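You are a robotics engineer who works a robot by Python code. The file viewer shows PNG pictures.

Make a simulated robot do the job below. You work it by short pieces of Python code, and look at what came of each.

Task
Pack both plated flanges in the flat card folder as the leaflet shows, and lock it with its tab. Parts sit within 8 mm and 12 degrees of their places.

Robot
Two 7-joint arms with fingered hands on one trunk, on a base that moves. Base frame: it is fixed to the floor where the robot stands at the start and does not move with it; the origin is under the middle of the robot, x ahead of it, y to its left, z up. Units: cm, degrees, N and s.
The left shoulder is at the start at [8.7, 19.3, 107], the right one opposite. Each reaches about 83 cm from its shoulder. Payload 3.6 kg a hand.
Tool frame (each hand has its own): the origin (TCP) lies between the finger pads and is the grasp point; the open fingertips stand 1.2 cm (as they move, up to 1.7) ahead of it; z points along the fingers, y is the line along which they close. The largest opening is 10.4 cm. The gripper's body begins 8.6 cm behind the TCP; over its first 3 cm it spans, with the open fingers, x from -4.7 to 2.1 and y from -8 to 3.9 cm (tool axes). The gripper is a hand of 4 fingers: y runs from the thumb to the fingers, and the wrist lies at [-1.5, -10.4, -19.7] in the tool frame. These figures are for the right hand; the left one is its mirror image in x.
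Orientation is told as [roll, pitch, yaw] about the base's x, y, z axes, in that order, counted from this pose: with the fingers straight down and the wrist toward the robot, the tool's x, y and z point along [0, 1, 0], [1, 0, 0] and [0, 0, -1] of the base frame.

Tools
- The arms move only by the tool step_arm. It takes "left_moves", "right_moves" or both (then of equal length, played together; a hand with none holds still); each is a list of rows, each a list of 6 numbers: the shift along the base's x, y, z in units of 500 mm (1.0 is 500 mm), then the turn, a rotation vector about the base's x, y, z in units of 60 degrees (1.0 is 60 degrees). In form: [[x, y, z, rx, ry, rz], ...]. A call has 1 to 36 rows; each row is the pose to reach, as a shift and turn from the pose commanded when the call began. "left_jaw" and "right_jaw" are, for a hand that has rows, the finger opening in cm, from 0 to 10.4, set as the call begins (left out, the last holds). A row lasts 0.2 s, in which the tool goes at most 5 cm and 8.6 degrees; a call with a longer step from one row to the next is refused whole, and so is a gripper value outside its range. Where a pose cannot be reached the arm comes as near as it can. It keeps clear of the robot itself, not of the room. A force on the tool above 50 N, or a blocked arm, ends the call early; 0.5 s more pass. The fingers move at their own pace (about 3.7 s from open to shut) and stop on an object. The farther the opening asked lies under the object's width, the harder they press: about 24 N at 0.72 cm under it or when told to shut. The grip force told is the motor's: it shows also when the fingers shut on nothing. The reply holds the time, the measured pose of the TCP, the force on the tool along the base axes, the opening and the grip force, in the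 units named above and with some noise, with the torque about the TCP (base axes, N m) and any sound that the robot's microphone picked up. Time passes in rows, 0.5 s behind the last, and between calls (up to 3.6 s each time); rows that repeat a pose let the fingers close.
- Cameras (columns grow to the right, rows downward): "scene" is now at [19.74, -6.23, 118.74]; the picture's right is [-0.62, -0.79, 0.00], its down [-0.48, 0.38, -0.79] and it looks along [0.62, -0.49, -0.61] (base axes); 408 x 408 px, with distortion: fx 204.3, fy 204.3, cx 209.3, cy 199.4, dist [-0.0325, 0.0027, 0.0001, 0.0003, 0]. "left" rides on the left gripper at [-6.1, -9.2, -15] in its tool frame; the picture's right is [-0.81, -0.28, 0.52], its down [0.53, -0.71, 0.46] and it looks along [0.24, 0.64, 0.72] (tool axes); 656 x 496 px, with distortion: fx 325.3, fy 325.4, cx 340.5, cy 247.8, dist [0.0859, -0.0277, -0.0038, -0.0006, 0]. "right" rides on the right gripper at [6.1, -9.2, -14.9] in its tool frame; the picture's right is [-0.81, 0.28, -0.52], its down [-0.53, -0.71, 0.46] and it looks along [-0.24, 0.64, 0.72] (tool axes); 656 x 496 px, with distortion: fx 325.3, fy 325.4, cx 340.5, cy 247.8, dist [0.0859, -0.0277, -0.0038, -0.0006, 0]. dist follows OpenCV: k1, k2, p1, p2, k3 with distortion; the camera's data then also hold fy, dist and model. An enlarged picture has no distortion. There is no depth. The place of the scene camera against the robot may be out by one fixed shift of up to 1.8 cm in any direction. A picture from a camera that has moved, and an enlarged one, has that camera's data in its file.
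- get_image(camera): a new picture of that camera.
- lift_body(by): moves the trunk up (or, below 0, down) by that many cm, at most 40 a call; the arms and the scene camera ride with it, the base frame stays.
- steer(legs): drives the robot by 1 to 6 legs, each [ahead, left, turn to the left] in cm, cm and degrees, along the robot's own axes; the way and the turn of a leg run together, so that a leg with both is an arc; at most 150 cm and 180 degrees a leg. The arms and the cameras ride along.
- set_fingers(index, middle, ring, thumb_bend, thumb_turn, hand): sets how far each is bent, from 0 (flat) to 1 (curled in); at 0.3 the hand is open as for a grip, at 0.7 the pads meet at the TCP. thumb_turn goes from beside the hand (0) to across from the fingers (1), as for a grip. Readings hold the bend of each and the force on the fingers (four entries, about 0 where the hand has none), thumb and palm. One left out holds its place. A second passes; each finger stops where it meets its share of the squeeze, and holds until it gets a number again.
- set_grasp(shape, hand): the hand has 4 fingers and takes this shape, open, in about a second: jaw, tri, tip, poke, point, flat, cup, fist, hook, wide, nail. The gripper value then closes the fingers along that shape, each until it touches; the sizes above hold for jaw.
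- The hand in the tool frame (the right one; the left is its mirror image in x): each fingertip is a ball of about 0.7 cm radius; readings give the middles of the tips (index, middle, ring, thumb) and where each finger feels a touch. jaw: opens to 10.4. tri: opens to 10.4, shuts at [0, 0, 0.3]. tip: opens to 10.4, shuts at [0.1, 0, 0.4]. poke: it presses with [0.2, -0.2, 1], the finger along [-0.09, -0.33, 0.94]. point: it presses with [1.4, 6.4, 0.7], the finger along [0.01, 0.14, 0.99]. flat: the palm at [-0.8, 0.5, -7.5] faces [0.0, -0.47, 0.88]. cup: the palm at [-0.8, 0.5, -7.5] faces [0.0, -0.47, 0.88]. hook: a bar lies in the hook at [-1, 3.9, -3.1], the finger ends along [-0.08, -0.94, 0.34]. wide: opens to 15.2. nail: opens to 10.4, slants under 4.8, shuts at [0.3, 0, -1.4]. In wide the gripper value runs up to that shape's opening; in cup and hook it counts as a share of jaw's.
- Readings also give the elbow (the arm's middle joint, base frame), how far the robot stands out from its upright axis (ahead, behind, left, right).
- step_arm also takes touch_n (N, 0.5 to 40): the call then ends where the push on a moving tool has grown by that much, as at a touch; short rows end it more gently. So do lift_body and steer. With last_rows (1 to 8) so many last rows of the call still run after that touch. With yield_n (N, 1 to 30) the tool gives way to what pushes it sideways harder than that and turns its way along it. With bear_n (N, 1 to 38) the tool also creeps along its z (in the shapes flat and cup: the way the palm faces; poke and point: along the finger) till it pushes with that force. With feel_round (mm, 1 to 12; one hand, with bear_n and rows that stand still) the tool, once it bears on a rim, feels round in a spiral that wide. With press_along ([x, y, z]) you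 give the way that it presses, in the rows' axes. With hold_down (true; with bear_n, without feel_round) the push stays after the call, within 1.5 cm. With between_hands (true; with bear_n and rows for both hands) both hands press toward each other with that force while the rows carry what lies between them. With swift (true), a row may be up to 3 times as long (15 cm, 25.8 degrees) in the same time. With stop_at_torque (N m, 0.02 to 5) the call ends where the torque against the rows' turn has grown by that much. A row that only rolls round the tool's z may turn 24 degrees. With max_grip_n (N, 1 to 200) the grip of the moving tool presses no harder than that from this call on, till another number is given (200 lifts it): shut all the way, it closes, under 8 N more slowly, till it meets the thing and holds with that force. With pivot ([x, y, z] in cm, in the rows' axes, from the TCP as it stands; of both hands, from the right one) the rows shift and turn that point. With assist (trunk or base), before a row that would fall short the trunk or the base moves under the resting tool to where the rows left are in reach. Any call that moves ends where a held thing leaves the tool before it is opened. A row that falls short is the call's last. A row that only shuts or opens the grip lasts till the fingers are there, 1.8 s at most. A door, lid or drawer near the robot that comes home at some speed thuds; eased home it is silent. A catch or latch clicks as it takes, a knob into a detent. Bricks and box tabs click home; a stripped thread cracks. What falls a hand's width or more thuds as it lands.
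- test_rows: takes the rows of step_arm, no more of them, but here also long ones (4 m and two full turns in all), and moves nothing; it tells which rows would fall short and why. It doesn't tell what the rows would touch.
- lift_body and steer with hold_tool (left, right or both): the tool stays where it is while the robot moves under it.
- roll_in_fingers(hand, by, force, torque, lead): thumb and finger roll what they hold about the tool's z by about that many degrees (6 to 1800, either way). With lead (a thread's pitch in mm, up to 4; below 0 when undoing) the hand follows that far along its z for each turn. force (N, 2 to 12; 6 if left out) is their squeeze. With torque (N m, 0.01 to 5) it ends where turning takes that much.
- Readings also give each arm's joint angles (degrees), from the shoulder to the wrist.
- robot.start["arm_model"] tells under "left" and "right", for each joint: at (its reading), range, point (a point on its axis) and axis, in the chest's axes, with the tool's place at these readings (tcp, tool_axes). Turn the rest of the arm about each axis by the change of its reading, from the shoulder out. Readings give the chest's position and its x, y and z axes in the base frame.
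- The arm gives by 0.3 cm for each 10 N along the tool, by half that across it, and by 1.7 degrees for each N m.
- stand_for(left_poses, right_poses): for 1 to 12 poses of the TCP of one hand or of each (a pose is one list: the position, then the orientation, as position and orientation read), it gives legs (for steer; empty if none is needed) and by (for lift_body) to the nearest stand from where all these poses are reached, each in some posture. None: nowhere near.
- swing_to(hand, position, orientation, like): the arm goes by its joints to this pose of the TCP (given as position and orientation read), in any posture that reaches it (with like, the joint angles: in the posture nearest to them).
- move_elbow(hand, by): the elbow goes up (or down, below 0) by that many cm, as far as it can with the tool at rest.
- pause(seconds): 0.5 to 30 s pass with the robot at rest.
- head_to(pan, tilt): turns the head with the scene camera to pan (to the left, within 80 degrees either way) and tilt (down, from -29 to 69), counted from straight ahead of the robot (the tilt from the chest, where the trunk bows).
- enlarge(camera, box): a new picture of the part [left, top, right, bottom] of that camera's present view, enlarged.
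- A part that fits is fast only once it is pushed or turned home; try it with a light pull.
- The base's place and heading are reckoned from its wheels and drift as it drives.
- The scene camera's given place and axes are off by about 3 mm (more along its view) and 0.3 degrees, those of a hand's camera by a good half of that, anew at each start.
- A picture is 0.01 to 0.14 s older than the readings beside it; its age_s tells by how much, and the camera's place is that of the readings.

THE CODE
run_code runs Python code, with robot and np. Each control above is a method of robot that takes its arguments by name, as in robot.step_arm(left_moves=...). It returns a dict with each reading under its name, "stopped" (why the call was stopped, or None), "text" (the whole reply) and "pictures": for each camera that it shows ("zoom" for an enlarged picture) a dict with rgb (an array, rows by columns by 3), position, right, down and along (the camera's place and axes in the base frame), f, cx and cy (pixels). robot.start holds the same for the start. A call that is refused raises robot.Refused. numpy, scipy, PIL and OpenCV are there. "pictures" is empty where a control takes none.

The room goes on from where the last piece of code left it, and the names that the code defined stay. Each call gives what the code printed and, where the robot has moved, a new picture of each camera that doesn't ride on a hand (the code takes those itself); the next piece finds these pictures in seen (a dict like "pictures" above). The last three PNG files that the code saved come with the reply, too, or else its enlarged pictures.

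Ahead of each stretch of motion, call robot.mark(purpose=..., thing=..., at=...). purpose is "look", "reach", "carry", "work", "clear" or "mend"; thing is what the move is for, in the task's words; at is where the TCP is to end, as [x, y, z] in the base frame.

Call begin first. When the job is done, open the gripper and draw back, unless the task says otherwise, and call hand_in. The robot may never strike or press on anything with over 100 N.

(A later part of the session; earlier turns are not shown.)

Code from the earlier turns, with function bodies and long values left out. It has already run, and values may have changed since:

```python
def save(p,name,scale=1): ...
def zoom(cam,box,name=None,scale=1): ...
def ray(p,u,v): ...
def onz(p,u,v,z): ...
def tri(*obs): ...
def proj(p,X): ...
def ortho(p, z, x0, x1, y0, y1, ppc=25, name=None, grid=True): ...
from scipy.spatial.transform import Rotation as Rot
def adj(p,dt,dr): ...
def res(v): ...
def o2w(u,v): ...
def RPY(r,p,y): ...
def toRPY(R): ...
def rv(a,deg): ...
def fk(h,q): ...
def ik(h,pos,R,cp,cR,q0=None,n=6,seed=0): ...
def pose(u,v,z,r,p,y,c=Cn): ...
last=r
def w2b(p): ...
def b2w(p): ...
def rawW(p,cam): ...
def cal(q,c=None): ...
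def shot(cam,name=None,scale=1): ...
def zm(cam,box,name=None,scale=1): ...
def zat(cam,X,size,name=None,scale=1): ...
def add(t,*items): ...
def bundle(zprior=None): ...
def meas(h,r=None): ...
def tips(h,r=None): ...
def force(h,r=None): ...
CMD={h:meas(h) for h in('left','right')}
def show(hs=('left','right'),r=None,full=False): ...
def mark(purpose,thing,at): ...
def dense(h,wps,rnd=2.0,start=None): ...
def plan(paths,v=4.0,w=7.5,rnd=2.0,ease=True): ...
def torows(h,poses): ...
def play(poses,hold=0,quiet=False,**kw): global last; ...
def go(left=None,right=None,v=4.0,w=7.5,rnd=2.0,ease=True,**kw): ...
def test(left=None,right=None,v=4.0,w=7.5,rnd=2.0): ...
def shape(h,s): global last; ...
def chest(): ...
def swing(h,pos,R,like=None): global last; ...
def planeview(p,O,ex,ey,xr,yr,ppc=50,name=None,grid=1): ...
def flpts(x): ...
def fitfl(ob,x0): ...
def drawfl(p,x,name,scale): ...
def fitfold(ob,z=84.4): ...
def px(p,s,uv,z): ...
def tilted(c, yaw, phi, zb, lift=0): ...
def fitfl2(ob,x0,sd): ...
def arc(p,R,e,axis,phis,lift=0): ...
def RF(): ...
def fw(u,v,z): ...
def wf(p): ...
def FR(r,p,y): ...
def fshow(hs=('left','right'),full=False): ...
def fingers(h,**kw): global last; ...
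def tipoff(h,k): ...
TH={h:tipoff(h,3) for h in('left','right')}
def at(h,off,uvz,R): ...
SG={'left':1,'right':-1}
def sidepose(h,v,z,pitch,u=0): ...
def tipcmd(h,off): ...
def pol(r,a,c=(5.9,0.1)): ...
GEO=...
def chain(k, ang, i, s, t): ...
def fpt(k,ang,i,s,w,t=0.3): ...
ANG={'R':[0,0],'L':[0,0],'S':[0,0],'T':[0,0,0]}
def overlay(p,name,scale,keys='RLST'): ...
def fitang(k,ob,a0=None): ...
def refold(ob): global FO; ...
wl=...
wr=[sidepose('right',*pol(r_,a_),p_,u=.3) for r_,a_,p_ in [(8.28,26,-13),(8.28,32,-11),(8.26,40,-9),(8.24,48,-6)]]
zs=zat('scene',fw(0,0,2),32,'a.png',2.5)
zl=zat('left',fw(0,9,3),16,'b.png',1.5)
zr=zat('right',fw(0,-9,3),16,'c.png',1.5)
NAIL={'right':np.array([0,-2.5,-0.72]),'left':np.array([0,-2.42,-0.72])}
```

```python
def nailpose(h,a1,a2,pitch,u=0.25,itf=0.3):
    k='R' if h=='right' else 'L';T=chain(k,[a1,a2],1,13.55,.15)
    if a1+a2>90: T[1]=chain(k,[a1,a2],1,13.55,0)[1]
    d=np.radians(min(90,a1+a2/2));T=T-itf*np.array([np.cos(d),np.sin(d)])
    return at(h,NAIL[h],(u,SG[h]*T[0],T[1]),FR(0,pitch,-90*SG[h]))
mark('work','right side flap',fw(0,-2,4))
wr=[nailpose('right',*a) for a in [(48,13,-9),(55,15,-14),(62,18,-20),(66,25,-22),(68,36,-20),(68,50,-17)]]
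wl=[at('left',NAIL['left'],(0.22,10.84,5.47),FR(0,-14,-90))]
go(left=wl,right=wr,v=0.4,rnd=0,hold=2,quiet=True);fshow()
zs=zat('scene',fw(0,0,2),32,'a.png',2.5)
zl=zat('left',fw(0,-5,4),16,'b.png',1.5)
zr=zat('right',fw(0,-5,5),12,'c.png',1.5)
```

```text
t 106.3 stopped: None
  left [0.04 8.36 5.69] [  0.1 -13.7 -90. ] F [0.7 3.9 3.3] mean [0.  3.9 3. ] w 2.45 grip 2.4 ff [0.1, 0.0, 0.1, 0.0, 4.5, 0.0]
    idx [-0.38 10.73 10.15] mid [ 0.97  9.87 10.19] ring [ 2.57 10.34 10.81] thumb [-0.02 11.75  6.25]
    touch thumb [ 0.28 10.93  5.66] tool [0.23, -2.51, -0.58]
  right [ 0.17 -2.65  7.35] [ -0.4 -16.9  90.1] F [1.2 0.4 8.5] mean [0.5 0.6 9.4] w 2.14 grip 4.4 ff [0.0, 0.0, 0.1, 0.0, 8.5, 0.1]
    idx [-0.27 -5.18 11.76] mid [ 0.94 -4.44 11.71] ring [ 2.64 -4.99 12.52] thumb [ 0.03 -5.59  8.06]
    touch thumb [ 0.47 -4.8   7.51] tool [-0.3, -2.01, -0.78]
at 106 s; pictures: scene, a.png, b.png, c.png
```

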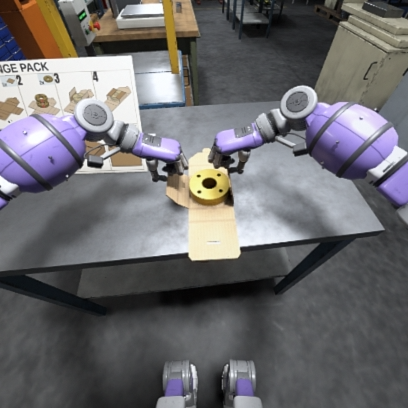

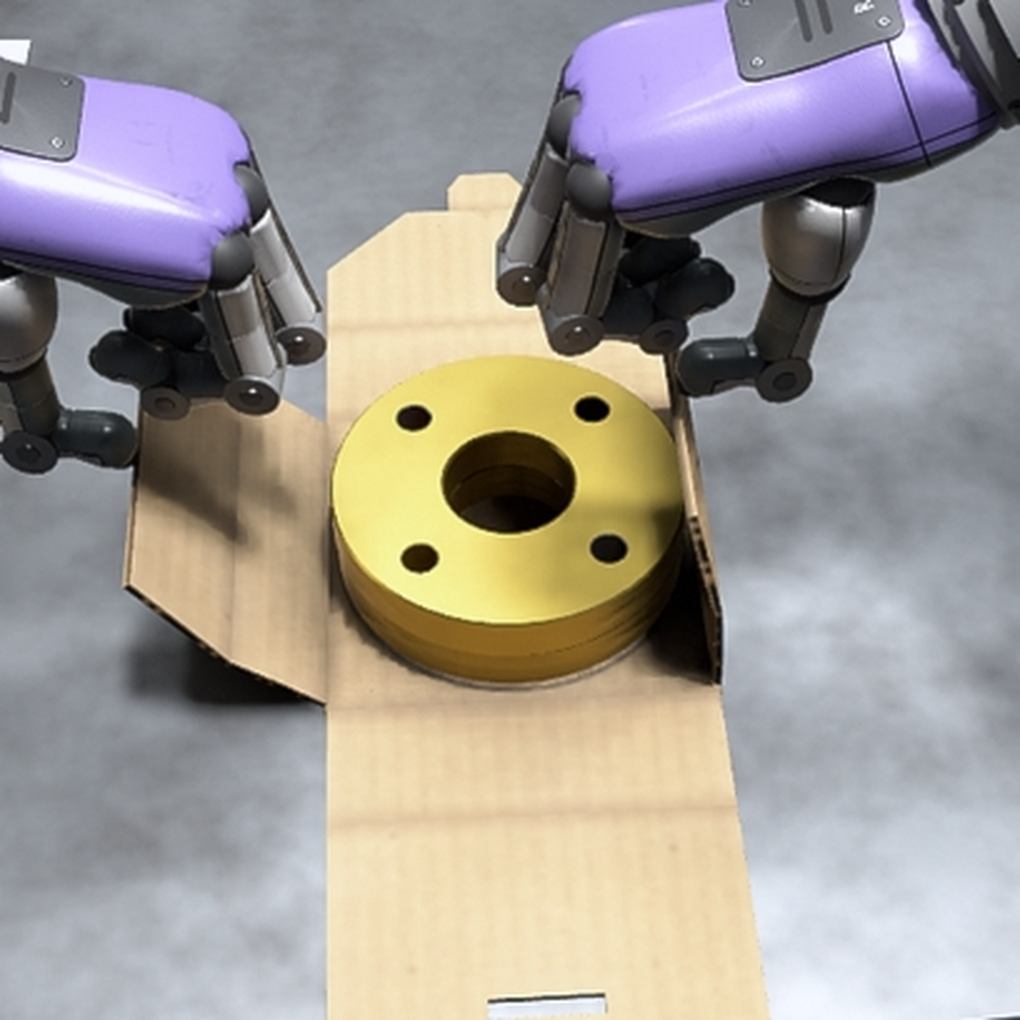

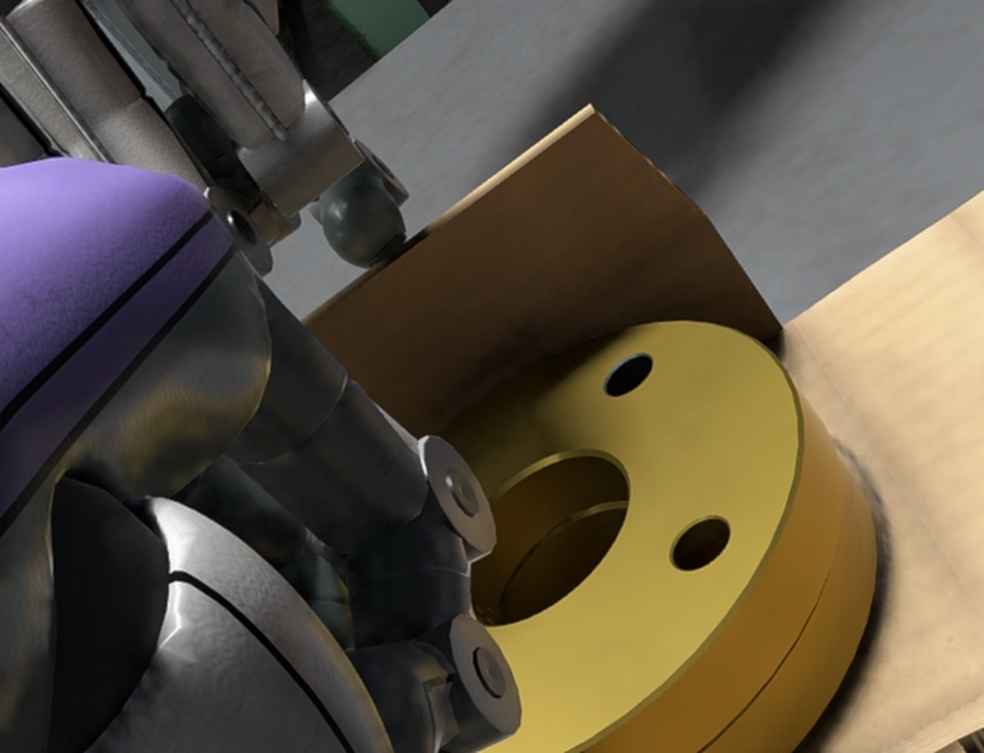

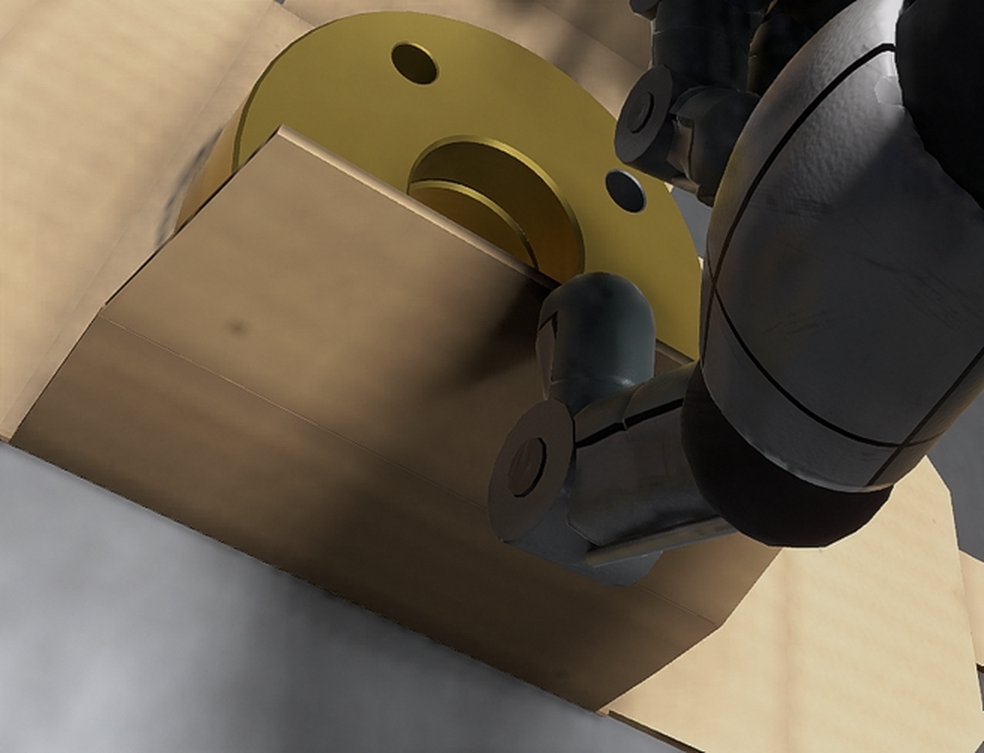

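```python
wr=[nailpose('right',*a) for a in [(68,58,-11),(68,67,-7),(68,80,-7),(68,95,-8),(68,110,-10)]]
go(right=wr,v=0.35,rnd=0,hold=2,quiet=True);fshow()
zs=zat('scene',fw(0,0,2),32,'a.png',2.5)
zl=zat('left',fw(0,-5,4),16,'b.png',1.5)
zr=zat('right',fw(0,-5,3),12,'c.png',1.5)
```

```text
t 109.6 stopped: None
  left [0.05 8.34 5.71] [  0.1 -13.7 -90. ] F [-0.3  3.5  2.3] mean [-0.   4.3  2.7] w 2.44 grip 3.1 ff [0.1, 0.0, 0.0, 0.1, 4.6, 0.0]
    idx [-0.37 10.71 10.17] mid [ 0.98  9.85 10.21] ring [ 2.57 10.32 10.83] thumb [-0.02 11.73  6.27]
    touch thumb [ 0.25 10.94  5.69] tool [0.2, -2.53, -0.6]
  right [ 0.07 -0.61  3.49] [-0.1 -9.8 90.4] F [ 0.1 -0.1  6.3] mean [-0.4  0.1  6. ] w 2.3 grip 2.9 ff [0.1, 0.0, 0.0, 0.1, 6.0, 0.0]
    idx [-0.33 -2.58  8.18] mid [ 0.87 -1.85  8.04] ring [ 2.58 -2.28  8.9 ] thumb [ 0.03 -3.7   4.51]
    touch thumb [ 0.46 -3.83  3.75] tool [-0.37, -3.13, -0.8]
at 110 s; pictures: scene, a.png, b.png, c.png
```

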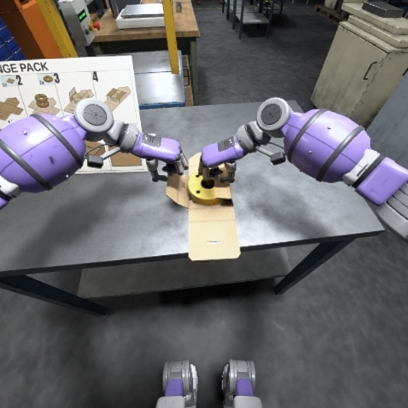

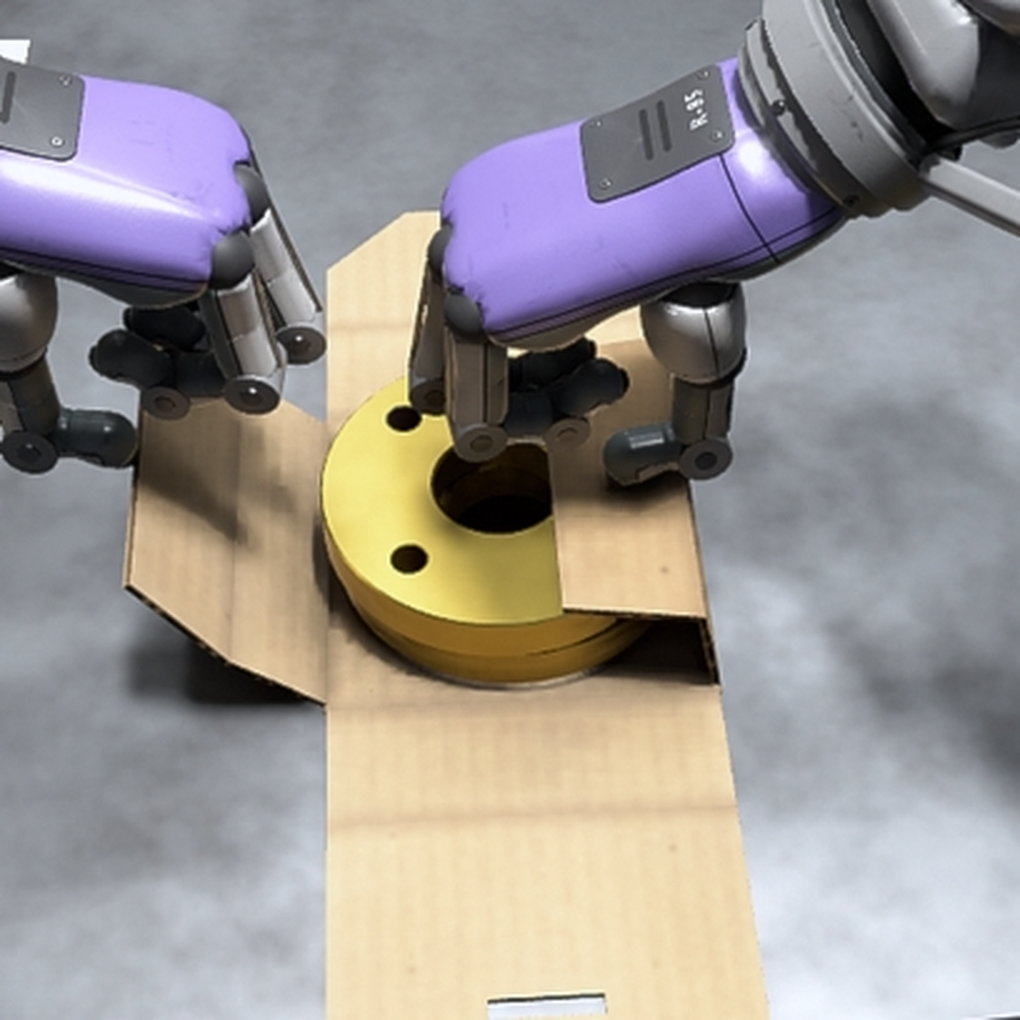

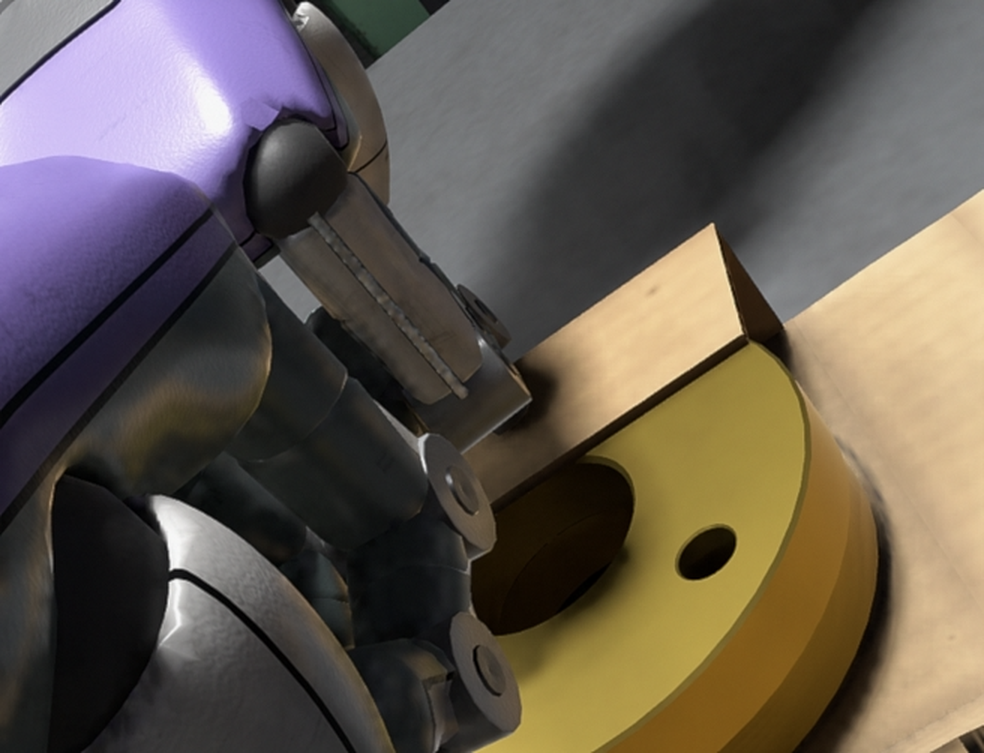

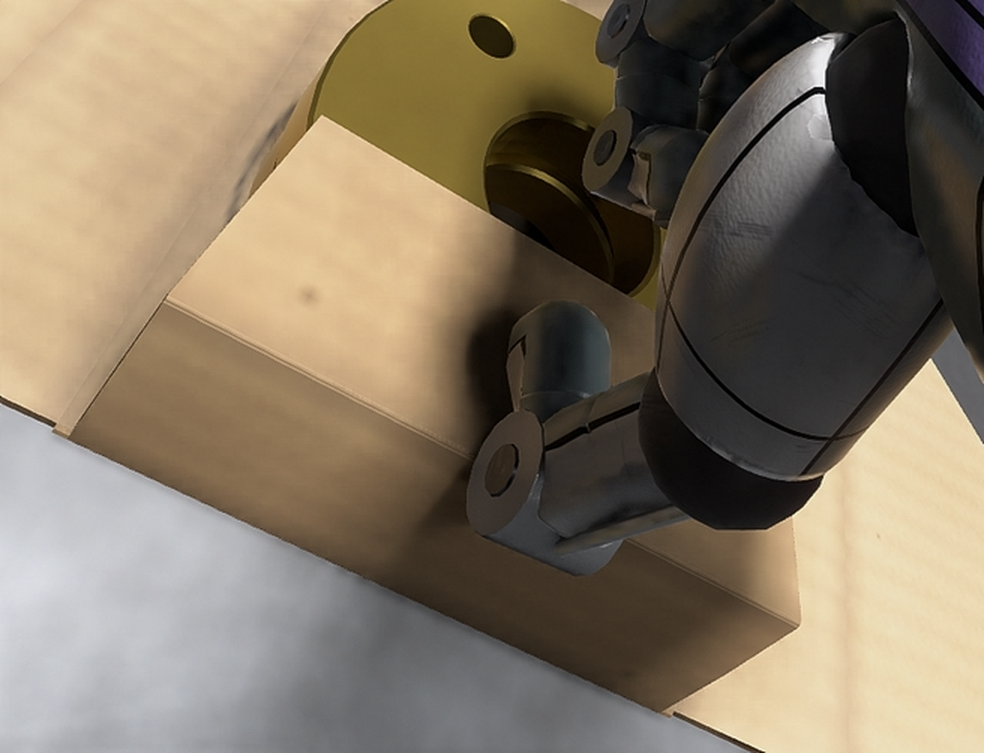

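```python
def nailpose2(h,a1,a2,pitch,itf,out,u=0.2):
    p,R=nailpose(h,a1,a2,pitch,u,itf);return p+RF()@[0,SG[h]*out,0],R
wl=[nailpose2('left',*a) for a in [(48,13,-14,.34,0),(55,15,-17,.36,0),(62,18,-19,.42,.1),(66,25,-18,.52,.25),(68,36,-14,.55,.35),(68,48,-10,.5,.35)]]
wr=[at('right',NAIL['right'],(0.2,-4.0,6.8),FR(0,-10,90)),(fw(-5,-9,9),FR(0,-12,78)),([31,-17,91],[0,-15,52])]
test(left=wl,right=wr,v=1.5)
mark('work','left side flap',fw(0,2,4))
pl=plan({'left':wl},v=0.4,rnd=0);pr=plan({'right':wr},v=2.2,rnd=1.0)
play({**pl,**pr},hold=2,quiet=True);fshow(full=True)
zs=zat('scene',fw(0,0,2),32,'a.png',2.5)
zl=zat('left',fw(0,4,5),14,'b.png',1.5)
zr=shot('right','c.png',1.5)
```

```text
22 ['right hand would fall short: row 22 (row 22: joint 4 at its end (1 is at the shoulder); short by 0.6 cm and 1.0 degrees; the last pose is in reach with the trunk moved by 5.0 cm; with assist the robot looks for a place from which the rows are in reach)', 'left fingertips at the last pose, as now bent (base frame): [[54.8, -34.8, 95.3], [55.7, -36.1, 95.2], [57.4, -36.3, 95.9], [55.6, -33.8, 91.5]]', 'right fingertips at the last pose, as now bent (base frame): [[24.6, -45.9, 95.4], [25.9, -46.7, 95.4], [26.2, -48.4, 96.2], [24.2, -46.4, 91.7]]']
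t 113.1 stopped: None
  > right hand out of reach, approached as far as the arm can: row 16 (row 16: joint 4 at its end (1 is at the shoulder); short by 0.8 cm and 1.0 degrees)
  left [0.14 3.31 6.56] [  0.1 -10.  -90.1] F [-1.3  0.1 -0.9] mean None w 2.37 grip 0.1 ff [0.1, 0.0, 0.0, 0.1, 0.0, 0.0]
    idx [-0.28  5.4  11.17] mid [ 1.07  4.53 11.15] ring [ 2.67  4.95 11.8 ] thumb [0.07 6.52 7.47]
    q [82.3, 34.1, -62.6, 84.6, 98.1, -62.0, -51.5] fingers [0.95, 0.93, 0.95, 0.4, 1.0] [[-0.42, -1.25, -4.9], [0.93, -0.4, -4.73], [2.53, -0.71, -5.44], [-0.08, -3.0, -1.45]]
  right [-21.2  -14.63   6.99] [  0.1 -15.2  50.1] F [-0.1 -0.  -0.8] mean None w 2.36 grip 0.2 ff [0.0, 0.1, 0.0, 0.1, 0.0, 0.1]
    idx [-23.05 -16.21  11.48] mid [-21.65 -16.42  11.4 ] ring [-20.67 -17.92  12.21] thumb [-23.3  -17.02   7.76]
    q [49.1, 90.6, -61.2, 143.6, 44.2, -17.2, 18.0] fingers [0.95, 0.93, 0.95, 0.4, 1.0] [[0.41, -1.14, -4.96], [-0.8, -0.45, -4.69], [-2.51, -0.74, -5.61], [0.08, -2.87, -1.58]]
at 113 s; pictures: scene, a.png, b.png, c.png
```

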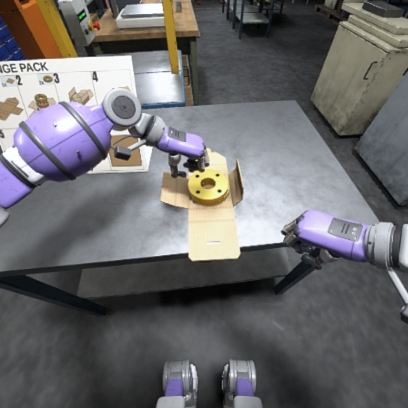

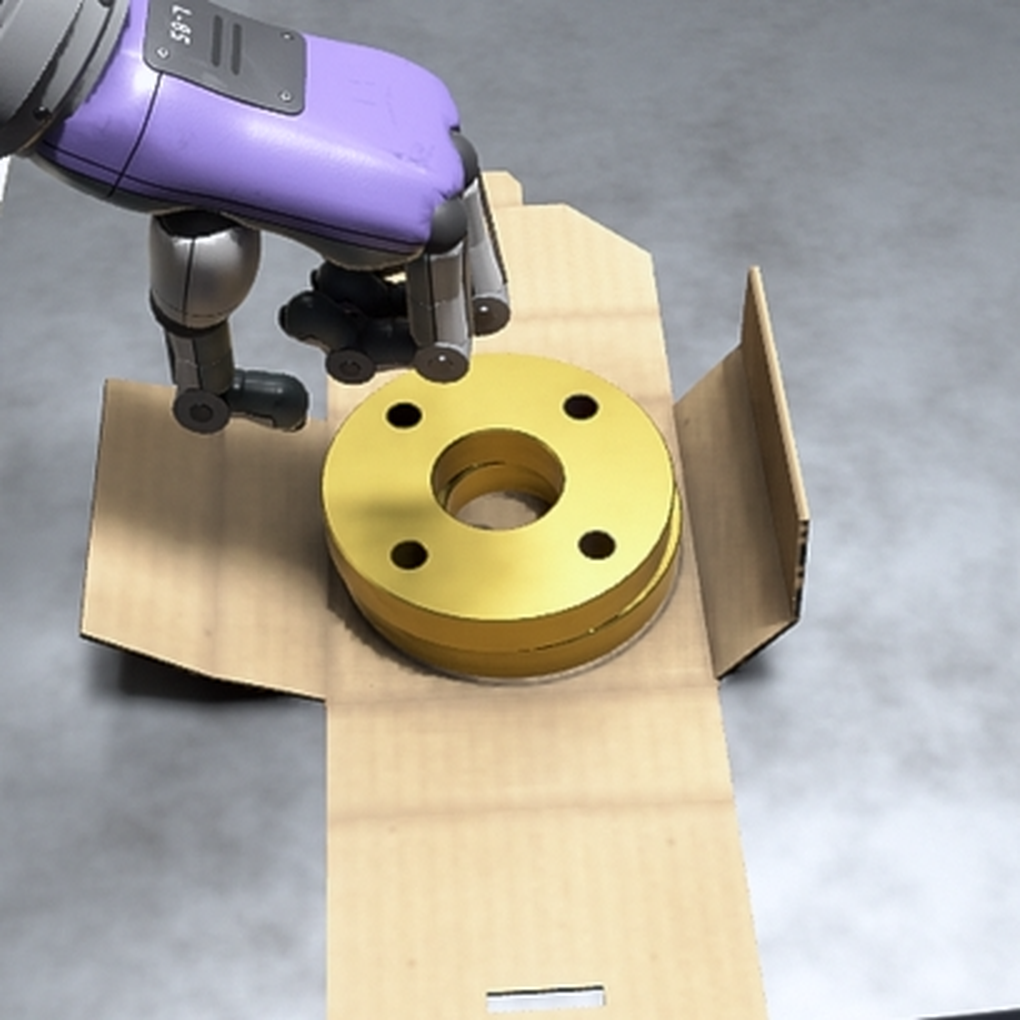

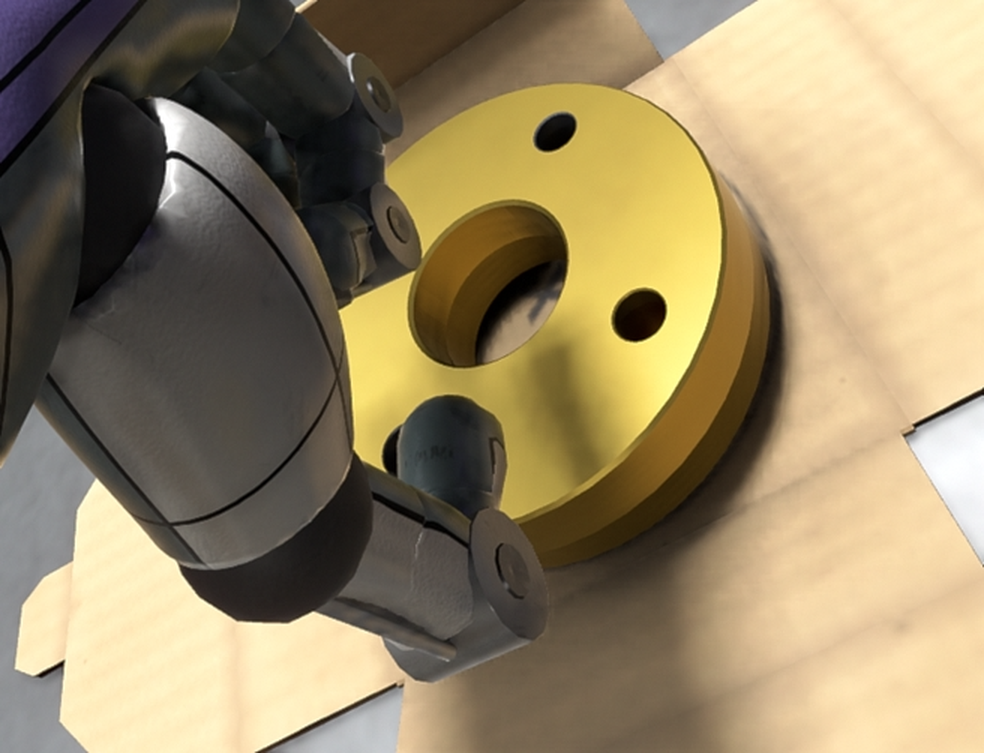

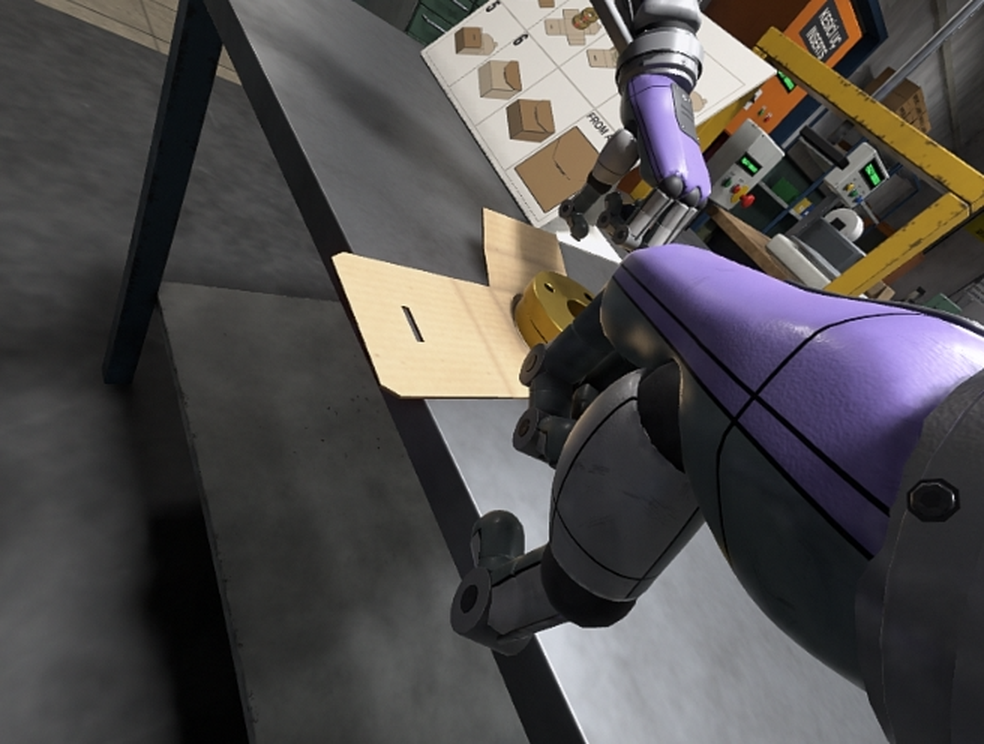

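```python
refold([((5.75,-6.0),px(zs,2.5,(675,403),84.4)),((-5.8,-6.0),px(zs,2.5,(720,683),84.4)),((-5.8,6.0),px(zs,2.5,(326,703),84.4)),((13.4,-6.0),px(zs,2.5,(651,255),84.4)),((16.35,-3),px(zs,2.5,(565,204),84.4)),((-15.6,1.55),px(zs,2.5,(487,991),84.4)),((-15.6,-1.55),px(zs,2.5,(604,985),84.4))])
fitang('R',[(zs,2.5,(1,13.55,-5.1,.3),(801,519)),(zs,2.5,(0,9.6,-5.7,.3),(791,617)),(zs,2.5,(1,13.55,5.1,.3),(750,267))])
fitang('L',[(zs,2.5,(1,13.55,-5.1,.3),(82,632)),(zs,2.5,(0,9.6,-5.7,.3),(212,676)),(zs,2.5,(1,13.55,5.1,.3),(107,379))])
overlay(zs,'a.png',2.5)
print(np.mean([wf(px(zs,2.5,uv,87.6)) for uv in [(403,415),(581,406),(597,544),(409,554)]],0))
print(last['text'])
```

```text
folder [51.96 -0.74  3.27] shift [ 0.   -0.02] res 0.1
R [55.6 35.2] rms px 0.7
L [24.3  0.8] rms px 1.4
[0.1  0.42 3.5 ]
time: 113.1
left_position: [54.47, -36.9, 90.66]
left_orientation: [0.1, -10.0, -112.9]
left_contact_force: [-1.2, 0.6, -0.9]
left_wrist_torque: [0.0, -0.04, -0.03]
left_width: 2.37
left_grip_force: 0.1
left_shape: fingers
left_bend: [0.95, 0.93, 0.95, 0.4, 1.0]
left_finger forces: [0.1, 0.0, 0.0, 0.1, 0.0, 0.0]
left_fingertips: [[-0.42, -1.25, -4.9], [0.93, -0.4, -4.73], [2.53, -0.71, -5.44], [-0.08, -3.0, -1.45]]
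left_joint angles: [82.3, 34.1, -62.6, 84.6, 98.1, -62.0, -51.5]
left_elbow: [48.44, 1.17, 107.41]
right_position: [27.85, -45.19, 91.09]
right_orientation: [0.1, -15.2, 27.3]
right_contact_force: [-0.1, 0.0, -0.8]
right_wrist_torque: [0.01, -0.02, 0.0]
right_width: 2.36
right_grip_force: 0.2
right_shape: fingers
right_bend: [0.95, 0.93, 0.95, 0.4, 1.0]
right_finger forces: [0.0, 0.1, 0.0, 0.1, 0.0, 0.1]
right_fingertips: [[0.41, -1.14, -4.96], [-0.8, -0.45, -4.69], [-2.51, -0.74, -5.61], [0.08, -2.87, -1.58]]
right_joint angles: [49.1, 90.6, -61.2, 143.6, 44.2, -17.2, 18.0]
right_elbow: [-8.22, -65.6, 119.31]
right hand out of reach, approached as far as the arm can: row 16 (row 16: joint 4 at its end (1 is at the shoulder); short by 0.8 cm and 1.0 degrees)
left joints allow a turn about the tool's z of: [130.0, -200.0]
right joints allow a turn about the tool's z of: [0.0, 0.0]
trunk travel left (down, up): [-43.7, 9.9]
robot x, y, heading: [6.68, -16.5, -26.3]
stands out: [58.0, 26.0, 42.4, 57.0]
chest position: [10.14, -18.57, 121.55]
chest axes: [[0.8166, -0.3993, -0.4168], [0.4392, 0.8984, 0.0], [0.3744, -0.1831, 0.909]]
head pan, tilt: [-0.1, 53.9]
at 113 s; pictures: a.png
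```

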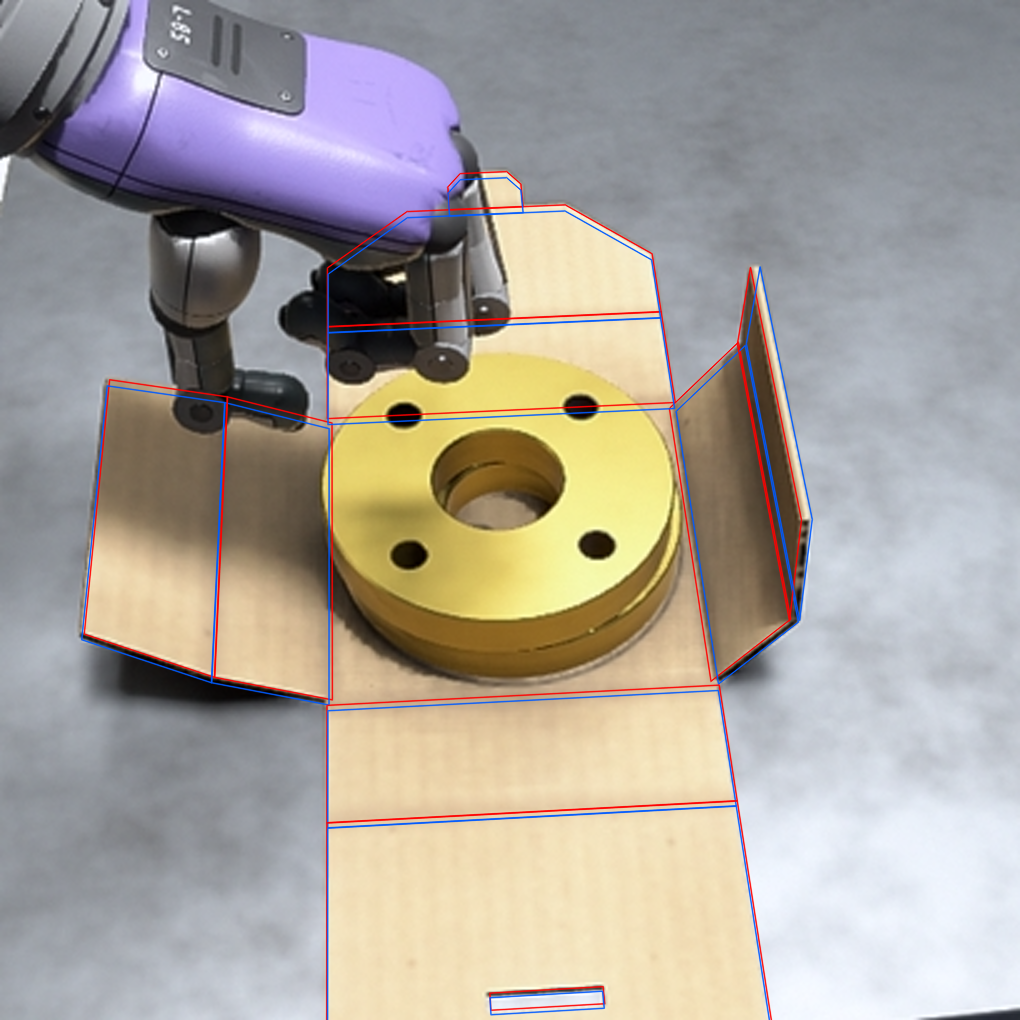

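```python
def lean(a,R): return rv(RF()[:,1],a)@R   # + leans the hand toward +u
mark('reach','side flaps of the folder',fw(4.5,8,6))
shape('left','wide');fshow('left',True)
TW=np.array([0.0,-8.25,-1.4])
def Lth(v,z,p,u=4.3): return at('left',TW,(u,v,z),FR(0,p,-90))
def Rth(u,v,z,yaw=75,ln=0,p=-14): return at('right',TH['right'],(u,v,z),lean(ln,FR(0,p,yaw)))
wl=[Lth(14.6,5.5,-24,3.5),Lth(14.5,1.7,-32)]
wr=[Rth(-19.3,-12,4.0,75),Rth(-18.9,-8.3,-1.2,75)]
test(left=wl,right=wr,v=1.6,rnd=0.8)
```

```text
t 114.0 stopped: None
  left [0.13 3.35 6.56] [  0.1 -10.  -90.3] F [-1.4 -0.6  0.2] mean None w 14.77 grip 0.1 ff [0.0, 0.0, 0.1, 0.1, 0.0, 0.1]
    idx [-0.54 -4.09  8.9 ] mid [ 1.21 -4.06  9.02] ring [ 2.76 -3.67  8.95] thumb [ 0.35 11.71  6.36]
    q [82.3, 34.1, -62.6, 84.6, 98.2, -62.0, -51.6] wide [0.19, 0.2, 0.21, 0.0, 1.0] [[-0.63, 7.73, -1.01], [1.12, 7.72, -1.13], [2.67, 7.31, -1.13], [0.19, -8.27, -1.25]]
11 ['every row is in reach', 'left fingertips at the last pose, as now bent (base frame): [[56.6, -40.6, 94.2], [58.2, -41.2, 94.2], [59.8, -41.6, 94.0], [62.7, -28.3, 85.8]]', 'right fingertips at the last pose, as now bent (base frame): [[33.5, -39.3, 86.7], [35.1, -39.5, 86.7], [36.0, -40.8, 87.4], [33.2, -40.3, 82.9]]']
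at 114 s; pictures: scene
```

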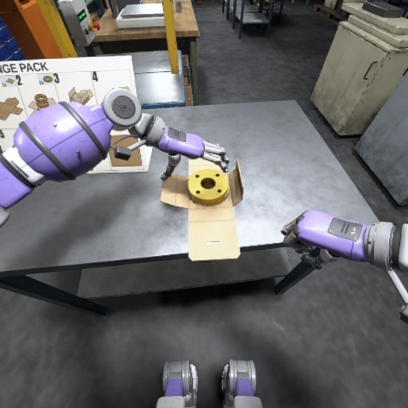

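```python
TW=np.array([0.1,-8.27,-1.3]);wl=[Lth(14.7,5.5,-24,3.5),Lth(14.6,1.7,-32)]
go(left=wl,right=wr,v=1.6,rnd=0.8,quiet=True);fshow(full=True)
zs=zat('scene',fw(-4,2,2),42,'a.png',2.5)
zl=zat('left',fw(3,12,3),14,'b.png',1.5)
zr=zat('right',fw(-18.5,-6,0),12,'c.png',1.5)
```

```text
t 116.7 stopped: None
  left [4.18 6.76 5.25] [  0.  -32.3 -90.3] F [-0.  -0.2  0.8] mean None w 15.18 grip 0.0 ff [0.1, 0.0, 0.0, 0.0, 0.0, 0.0]
    idx [ 3.57  0.52 11.  ] mid [ 5.2   0.47 10.74] ring [ 6.8   0.64 11.19] thumb [ 4.16 14.73  2.15]
    q [73.6, 30.8, -48.7, 61.5, 121.1, -68.4, -85.0] wide [0.14, 0.16, 0.13, 0.0, 1.0] [[-0.58, 8.35, -1.52], [1.05, 8.25, -1.28], [2.65, 8.34, -1.76], [-0.06, -8.39, -1.64]]
  right [-17.18  -4.69  -1.87] [  0.4 -13.7  76.2] F [ 0.4 -0.   0. ] mean None w 2.36 grip 0.0 ff [0.0, 0.0, 0.0, 0.1, 0.0, 0.0]
    idx [-18.09  -6.82   2.68] mid [-16.74  -6.39   2.57] ring [-15.19  -7.28   3.39] thumb [-18.    -7.75  -1.01]
    q [59.2, 57.1, -68.6, 119.3, 79.9, -34.9, -36.0] fingers [0.95, 0.93, 0.95, 0.4, 1.0] [[0.41, -1.14, -4.96], [-0.8, -0.45, -4.69], [-2.51, -0.74, -5.61], [0.08, -2.87, -1.58]]
at 117 s; pictures: scene, a.png, b.png, c.png
```

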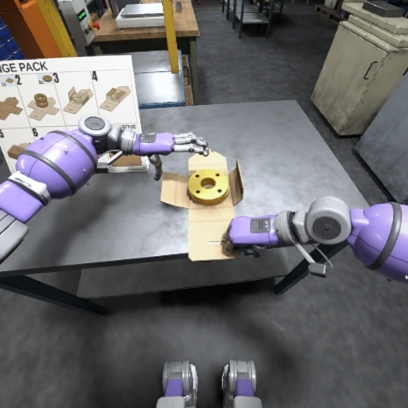

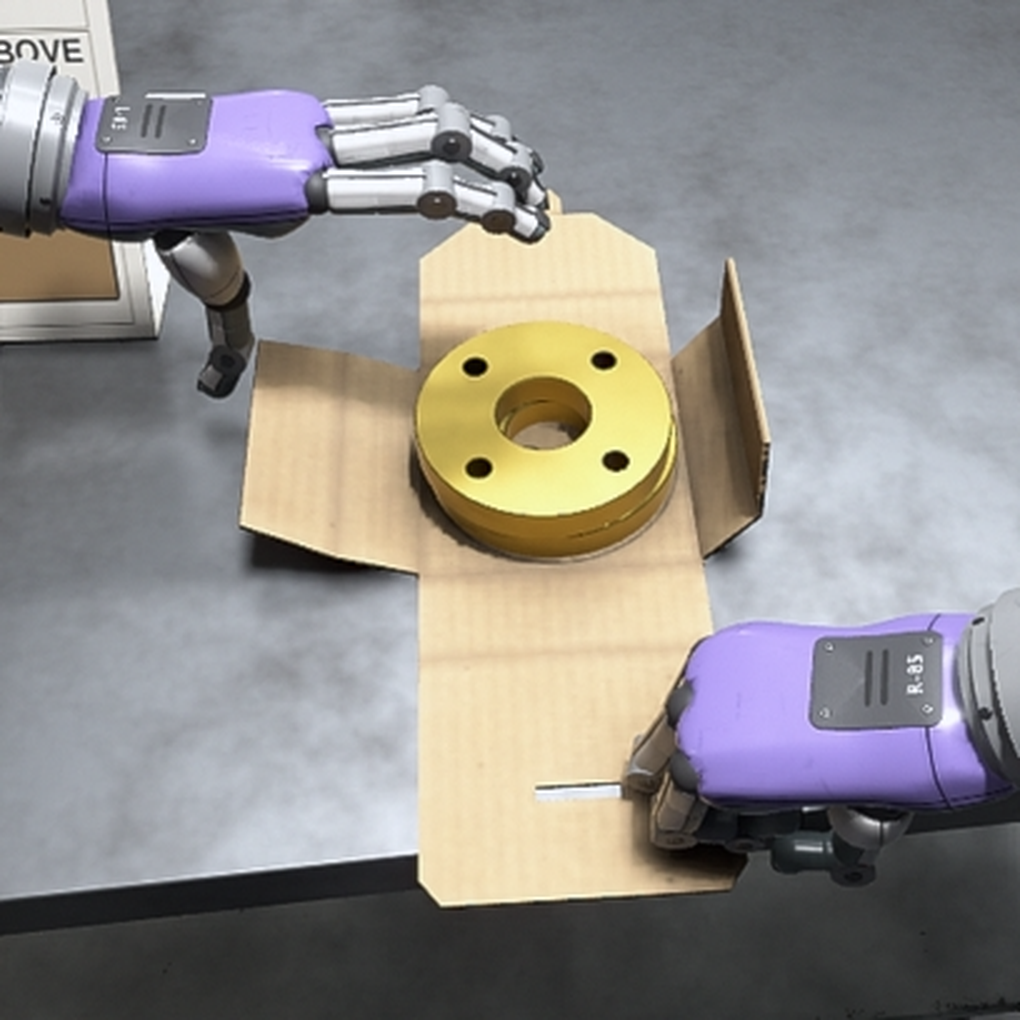

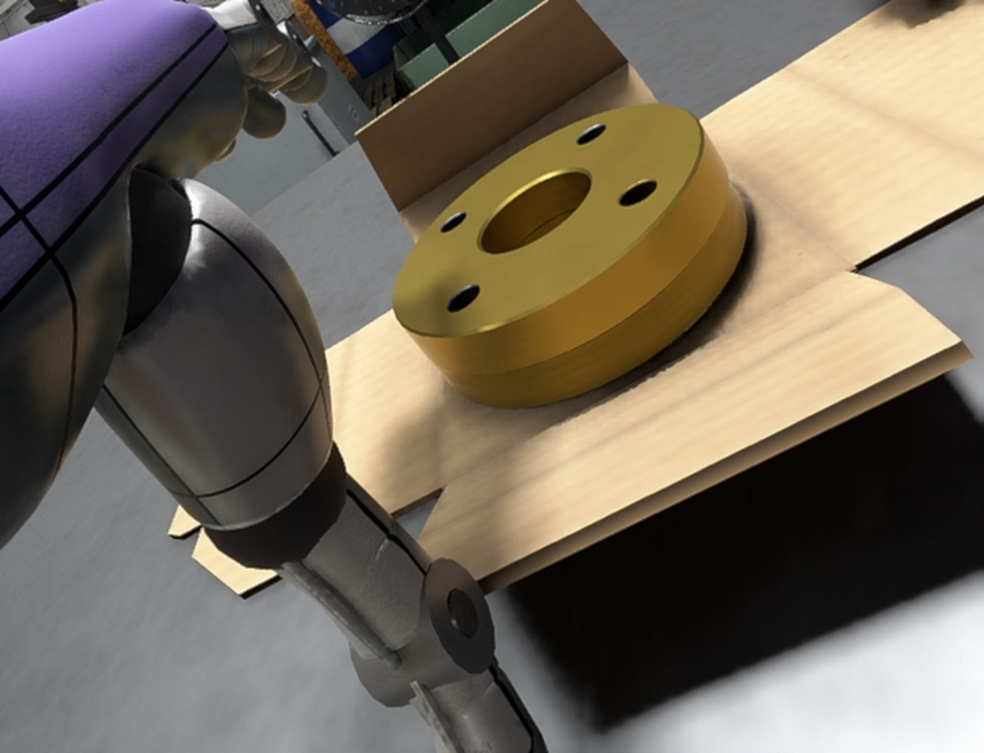

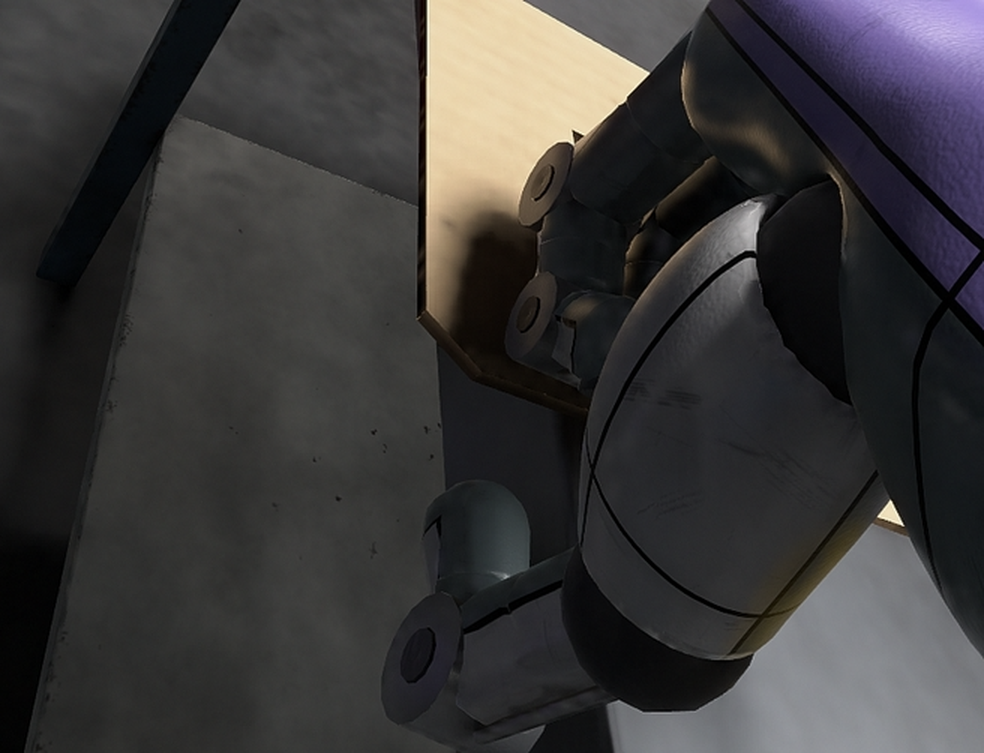

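```python
def sync(h,tol=0.3):
    p,R=meas(h)
    if np.linalg.norm(p-CMD[h][0])>tol or np.degrees(Rot.from_matrix(R@CMD[h][1].T).magnitude())>0.8: print('resync',h,p-CMD[h][0]);CMD[h]=(p,R)
sync('right');sync('left')
TW=np.array([0,-8.39,-1.6])
mark('work','side flaps of the folder',fw(4.5,0,5))
wl=[Lth(13.85,2.0,-36),Lth(13.1,3.2,-36),Lth(12.2,4.2,-34),Lth(11.2,5.0,-31),Lth(10.1,5.7,-26),Lth(8.8,6.1,-20),Lth(7.5,6.3,-13),Lth(7.3,6.3,-6,4.4),(fw(4.45,-0.5,4.7),lean(5,FR(0,0,-90)))]
go(left=wl,right=[Rth(-18.65,-5.1,-1.25,75)],v=0.8,w=3.5,rnd=0.3,hold=2,quiet=True);fshow()
zs=zat('scene',fw(0,0,3),28,'a.png',2.5)
zl=shot('left','b.png',1.5)
zr=zat('right',fw(-18.5,-6,0),12,'c.png',1.5)
```

```text
resync right [0.72 0.52 0.08]
resync left [-0.01 -0.14  0.27]
t 121.8 stopped: None
  left [ 4.4  -0.6   5.42] [ -4.3   1.6 -89.7] F [-4.8  1.9 16.5] mean [-4.3  0.9 16.5] w 15.18 grip 0.0 ff [0.1, 0.0, 0.1, 0.1, 17.4, 0.1]
    idx [ 3.99 -8.99  6.75] mid [ 5.59 -8.87  6.39] ring [ 7.23 -8.96  6.74] thumb [4.39 7.79 7.16]
    touch thumb [4.7  5.98 7.72] tool [0.18, -6.64, -2.13]
  right [-17.89  -2.07  -2.06] [ -0.4 -14.3  74.7] F [ 0.7 -0.3  0.1] mean [-0.   0.1 -0. ] w 2.36 grip 0.0 ff [0.0, 0.1, 0.0, 0.1, 0.0, 0.1]
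    idx [-18.93  -4.2    2.46] mid [-17.57  -3.81   2.38] ring [-16.06  -4.76   3.21] thumb [-18.81  -5.11  -1.24]
at 122 s; pictures: scene, a.png, b.png, c.png
```

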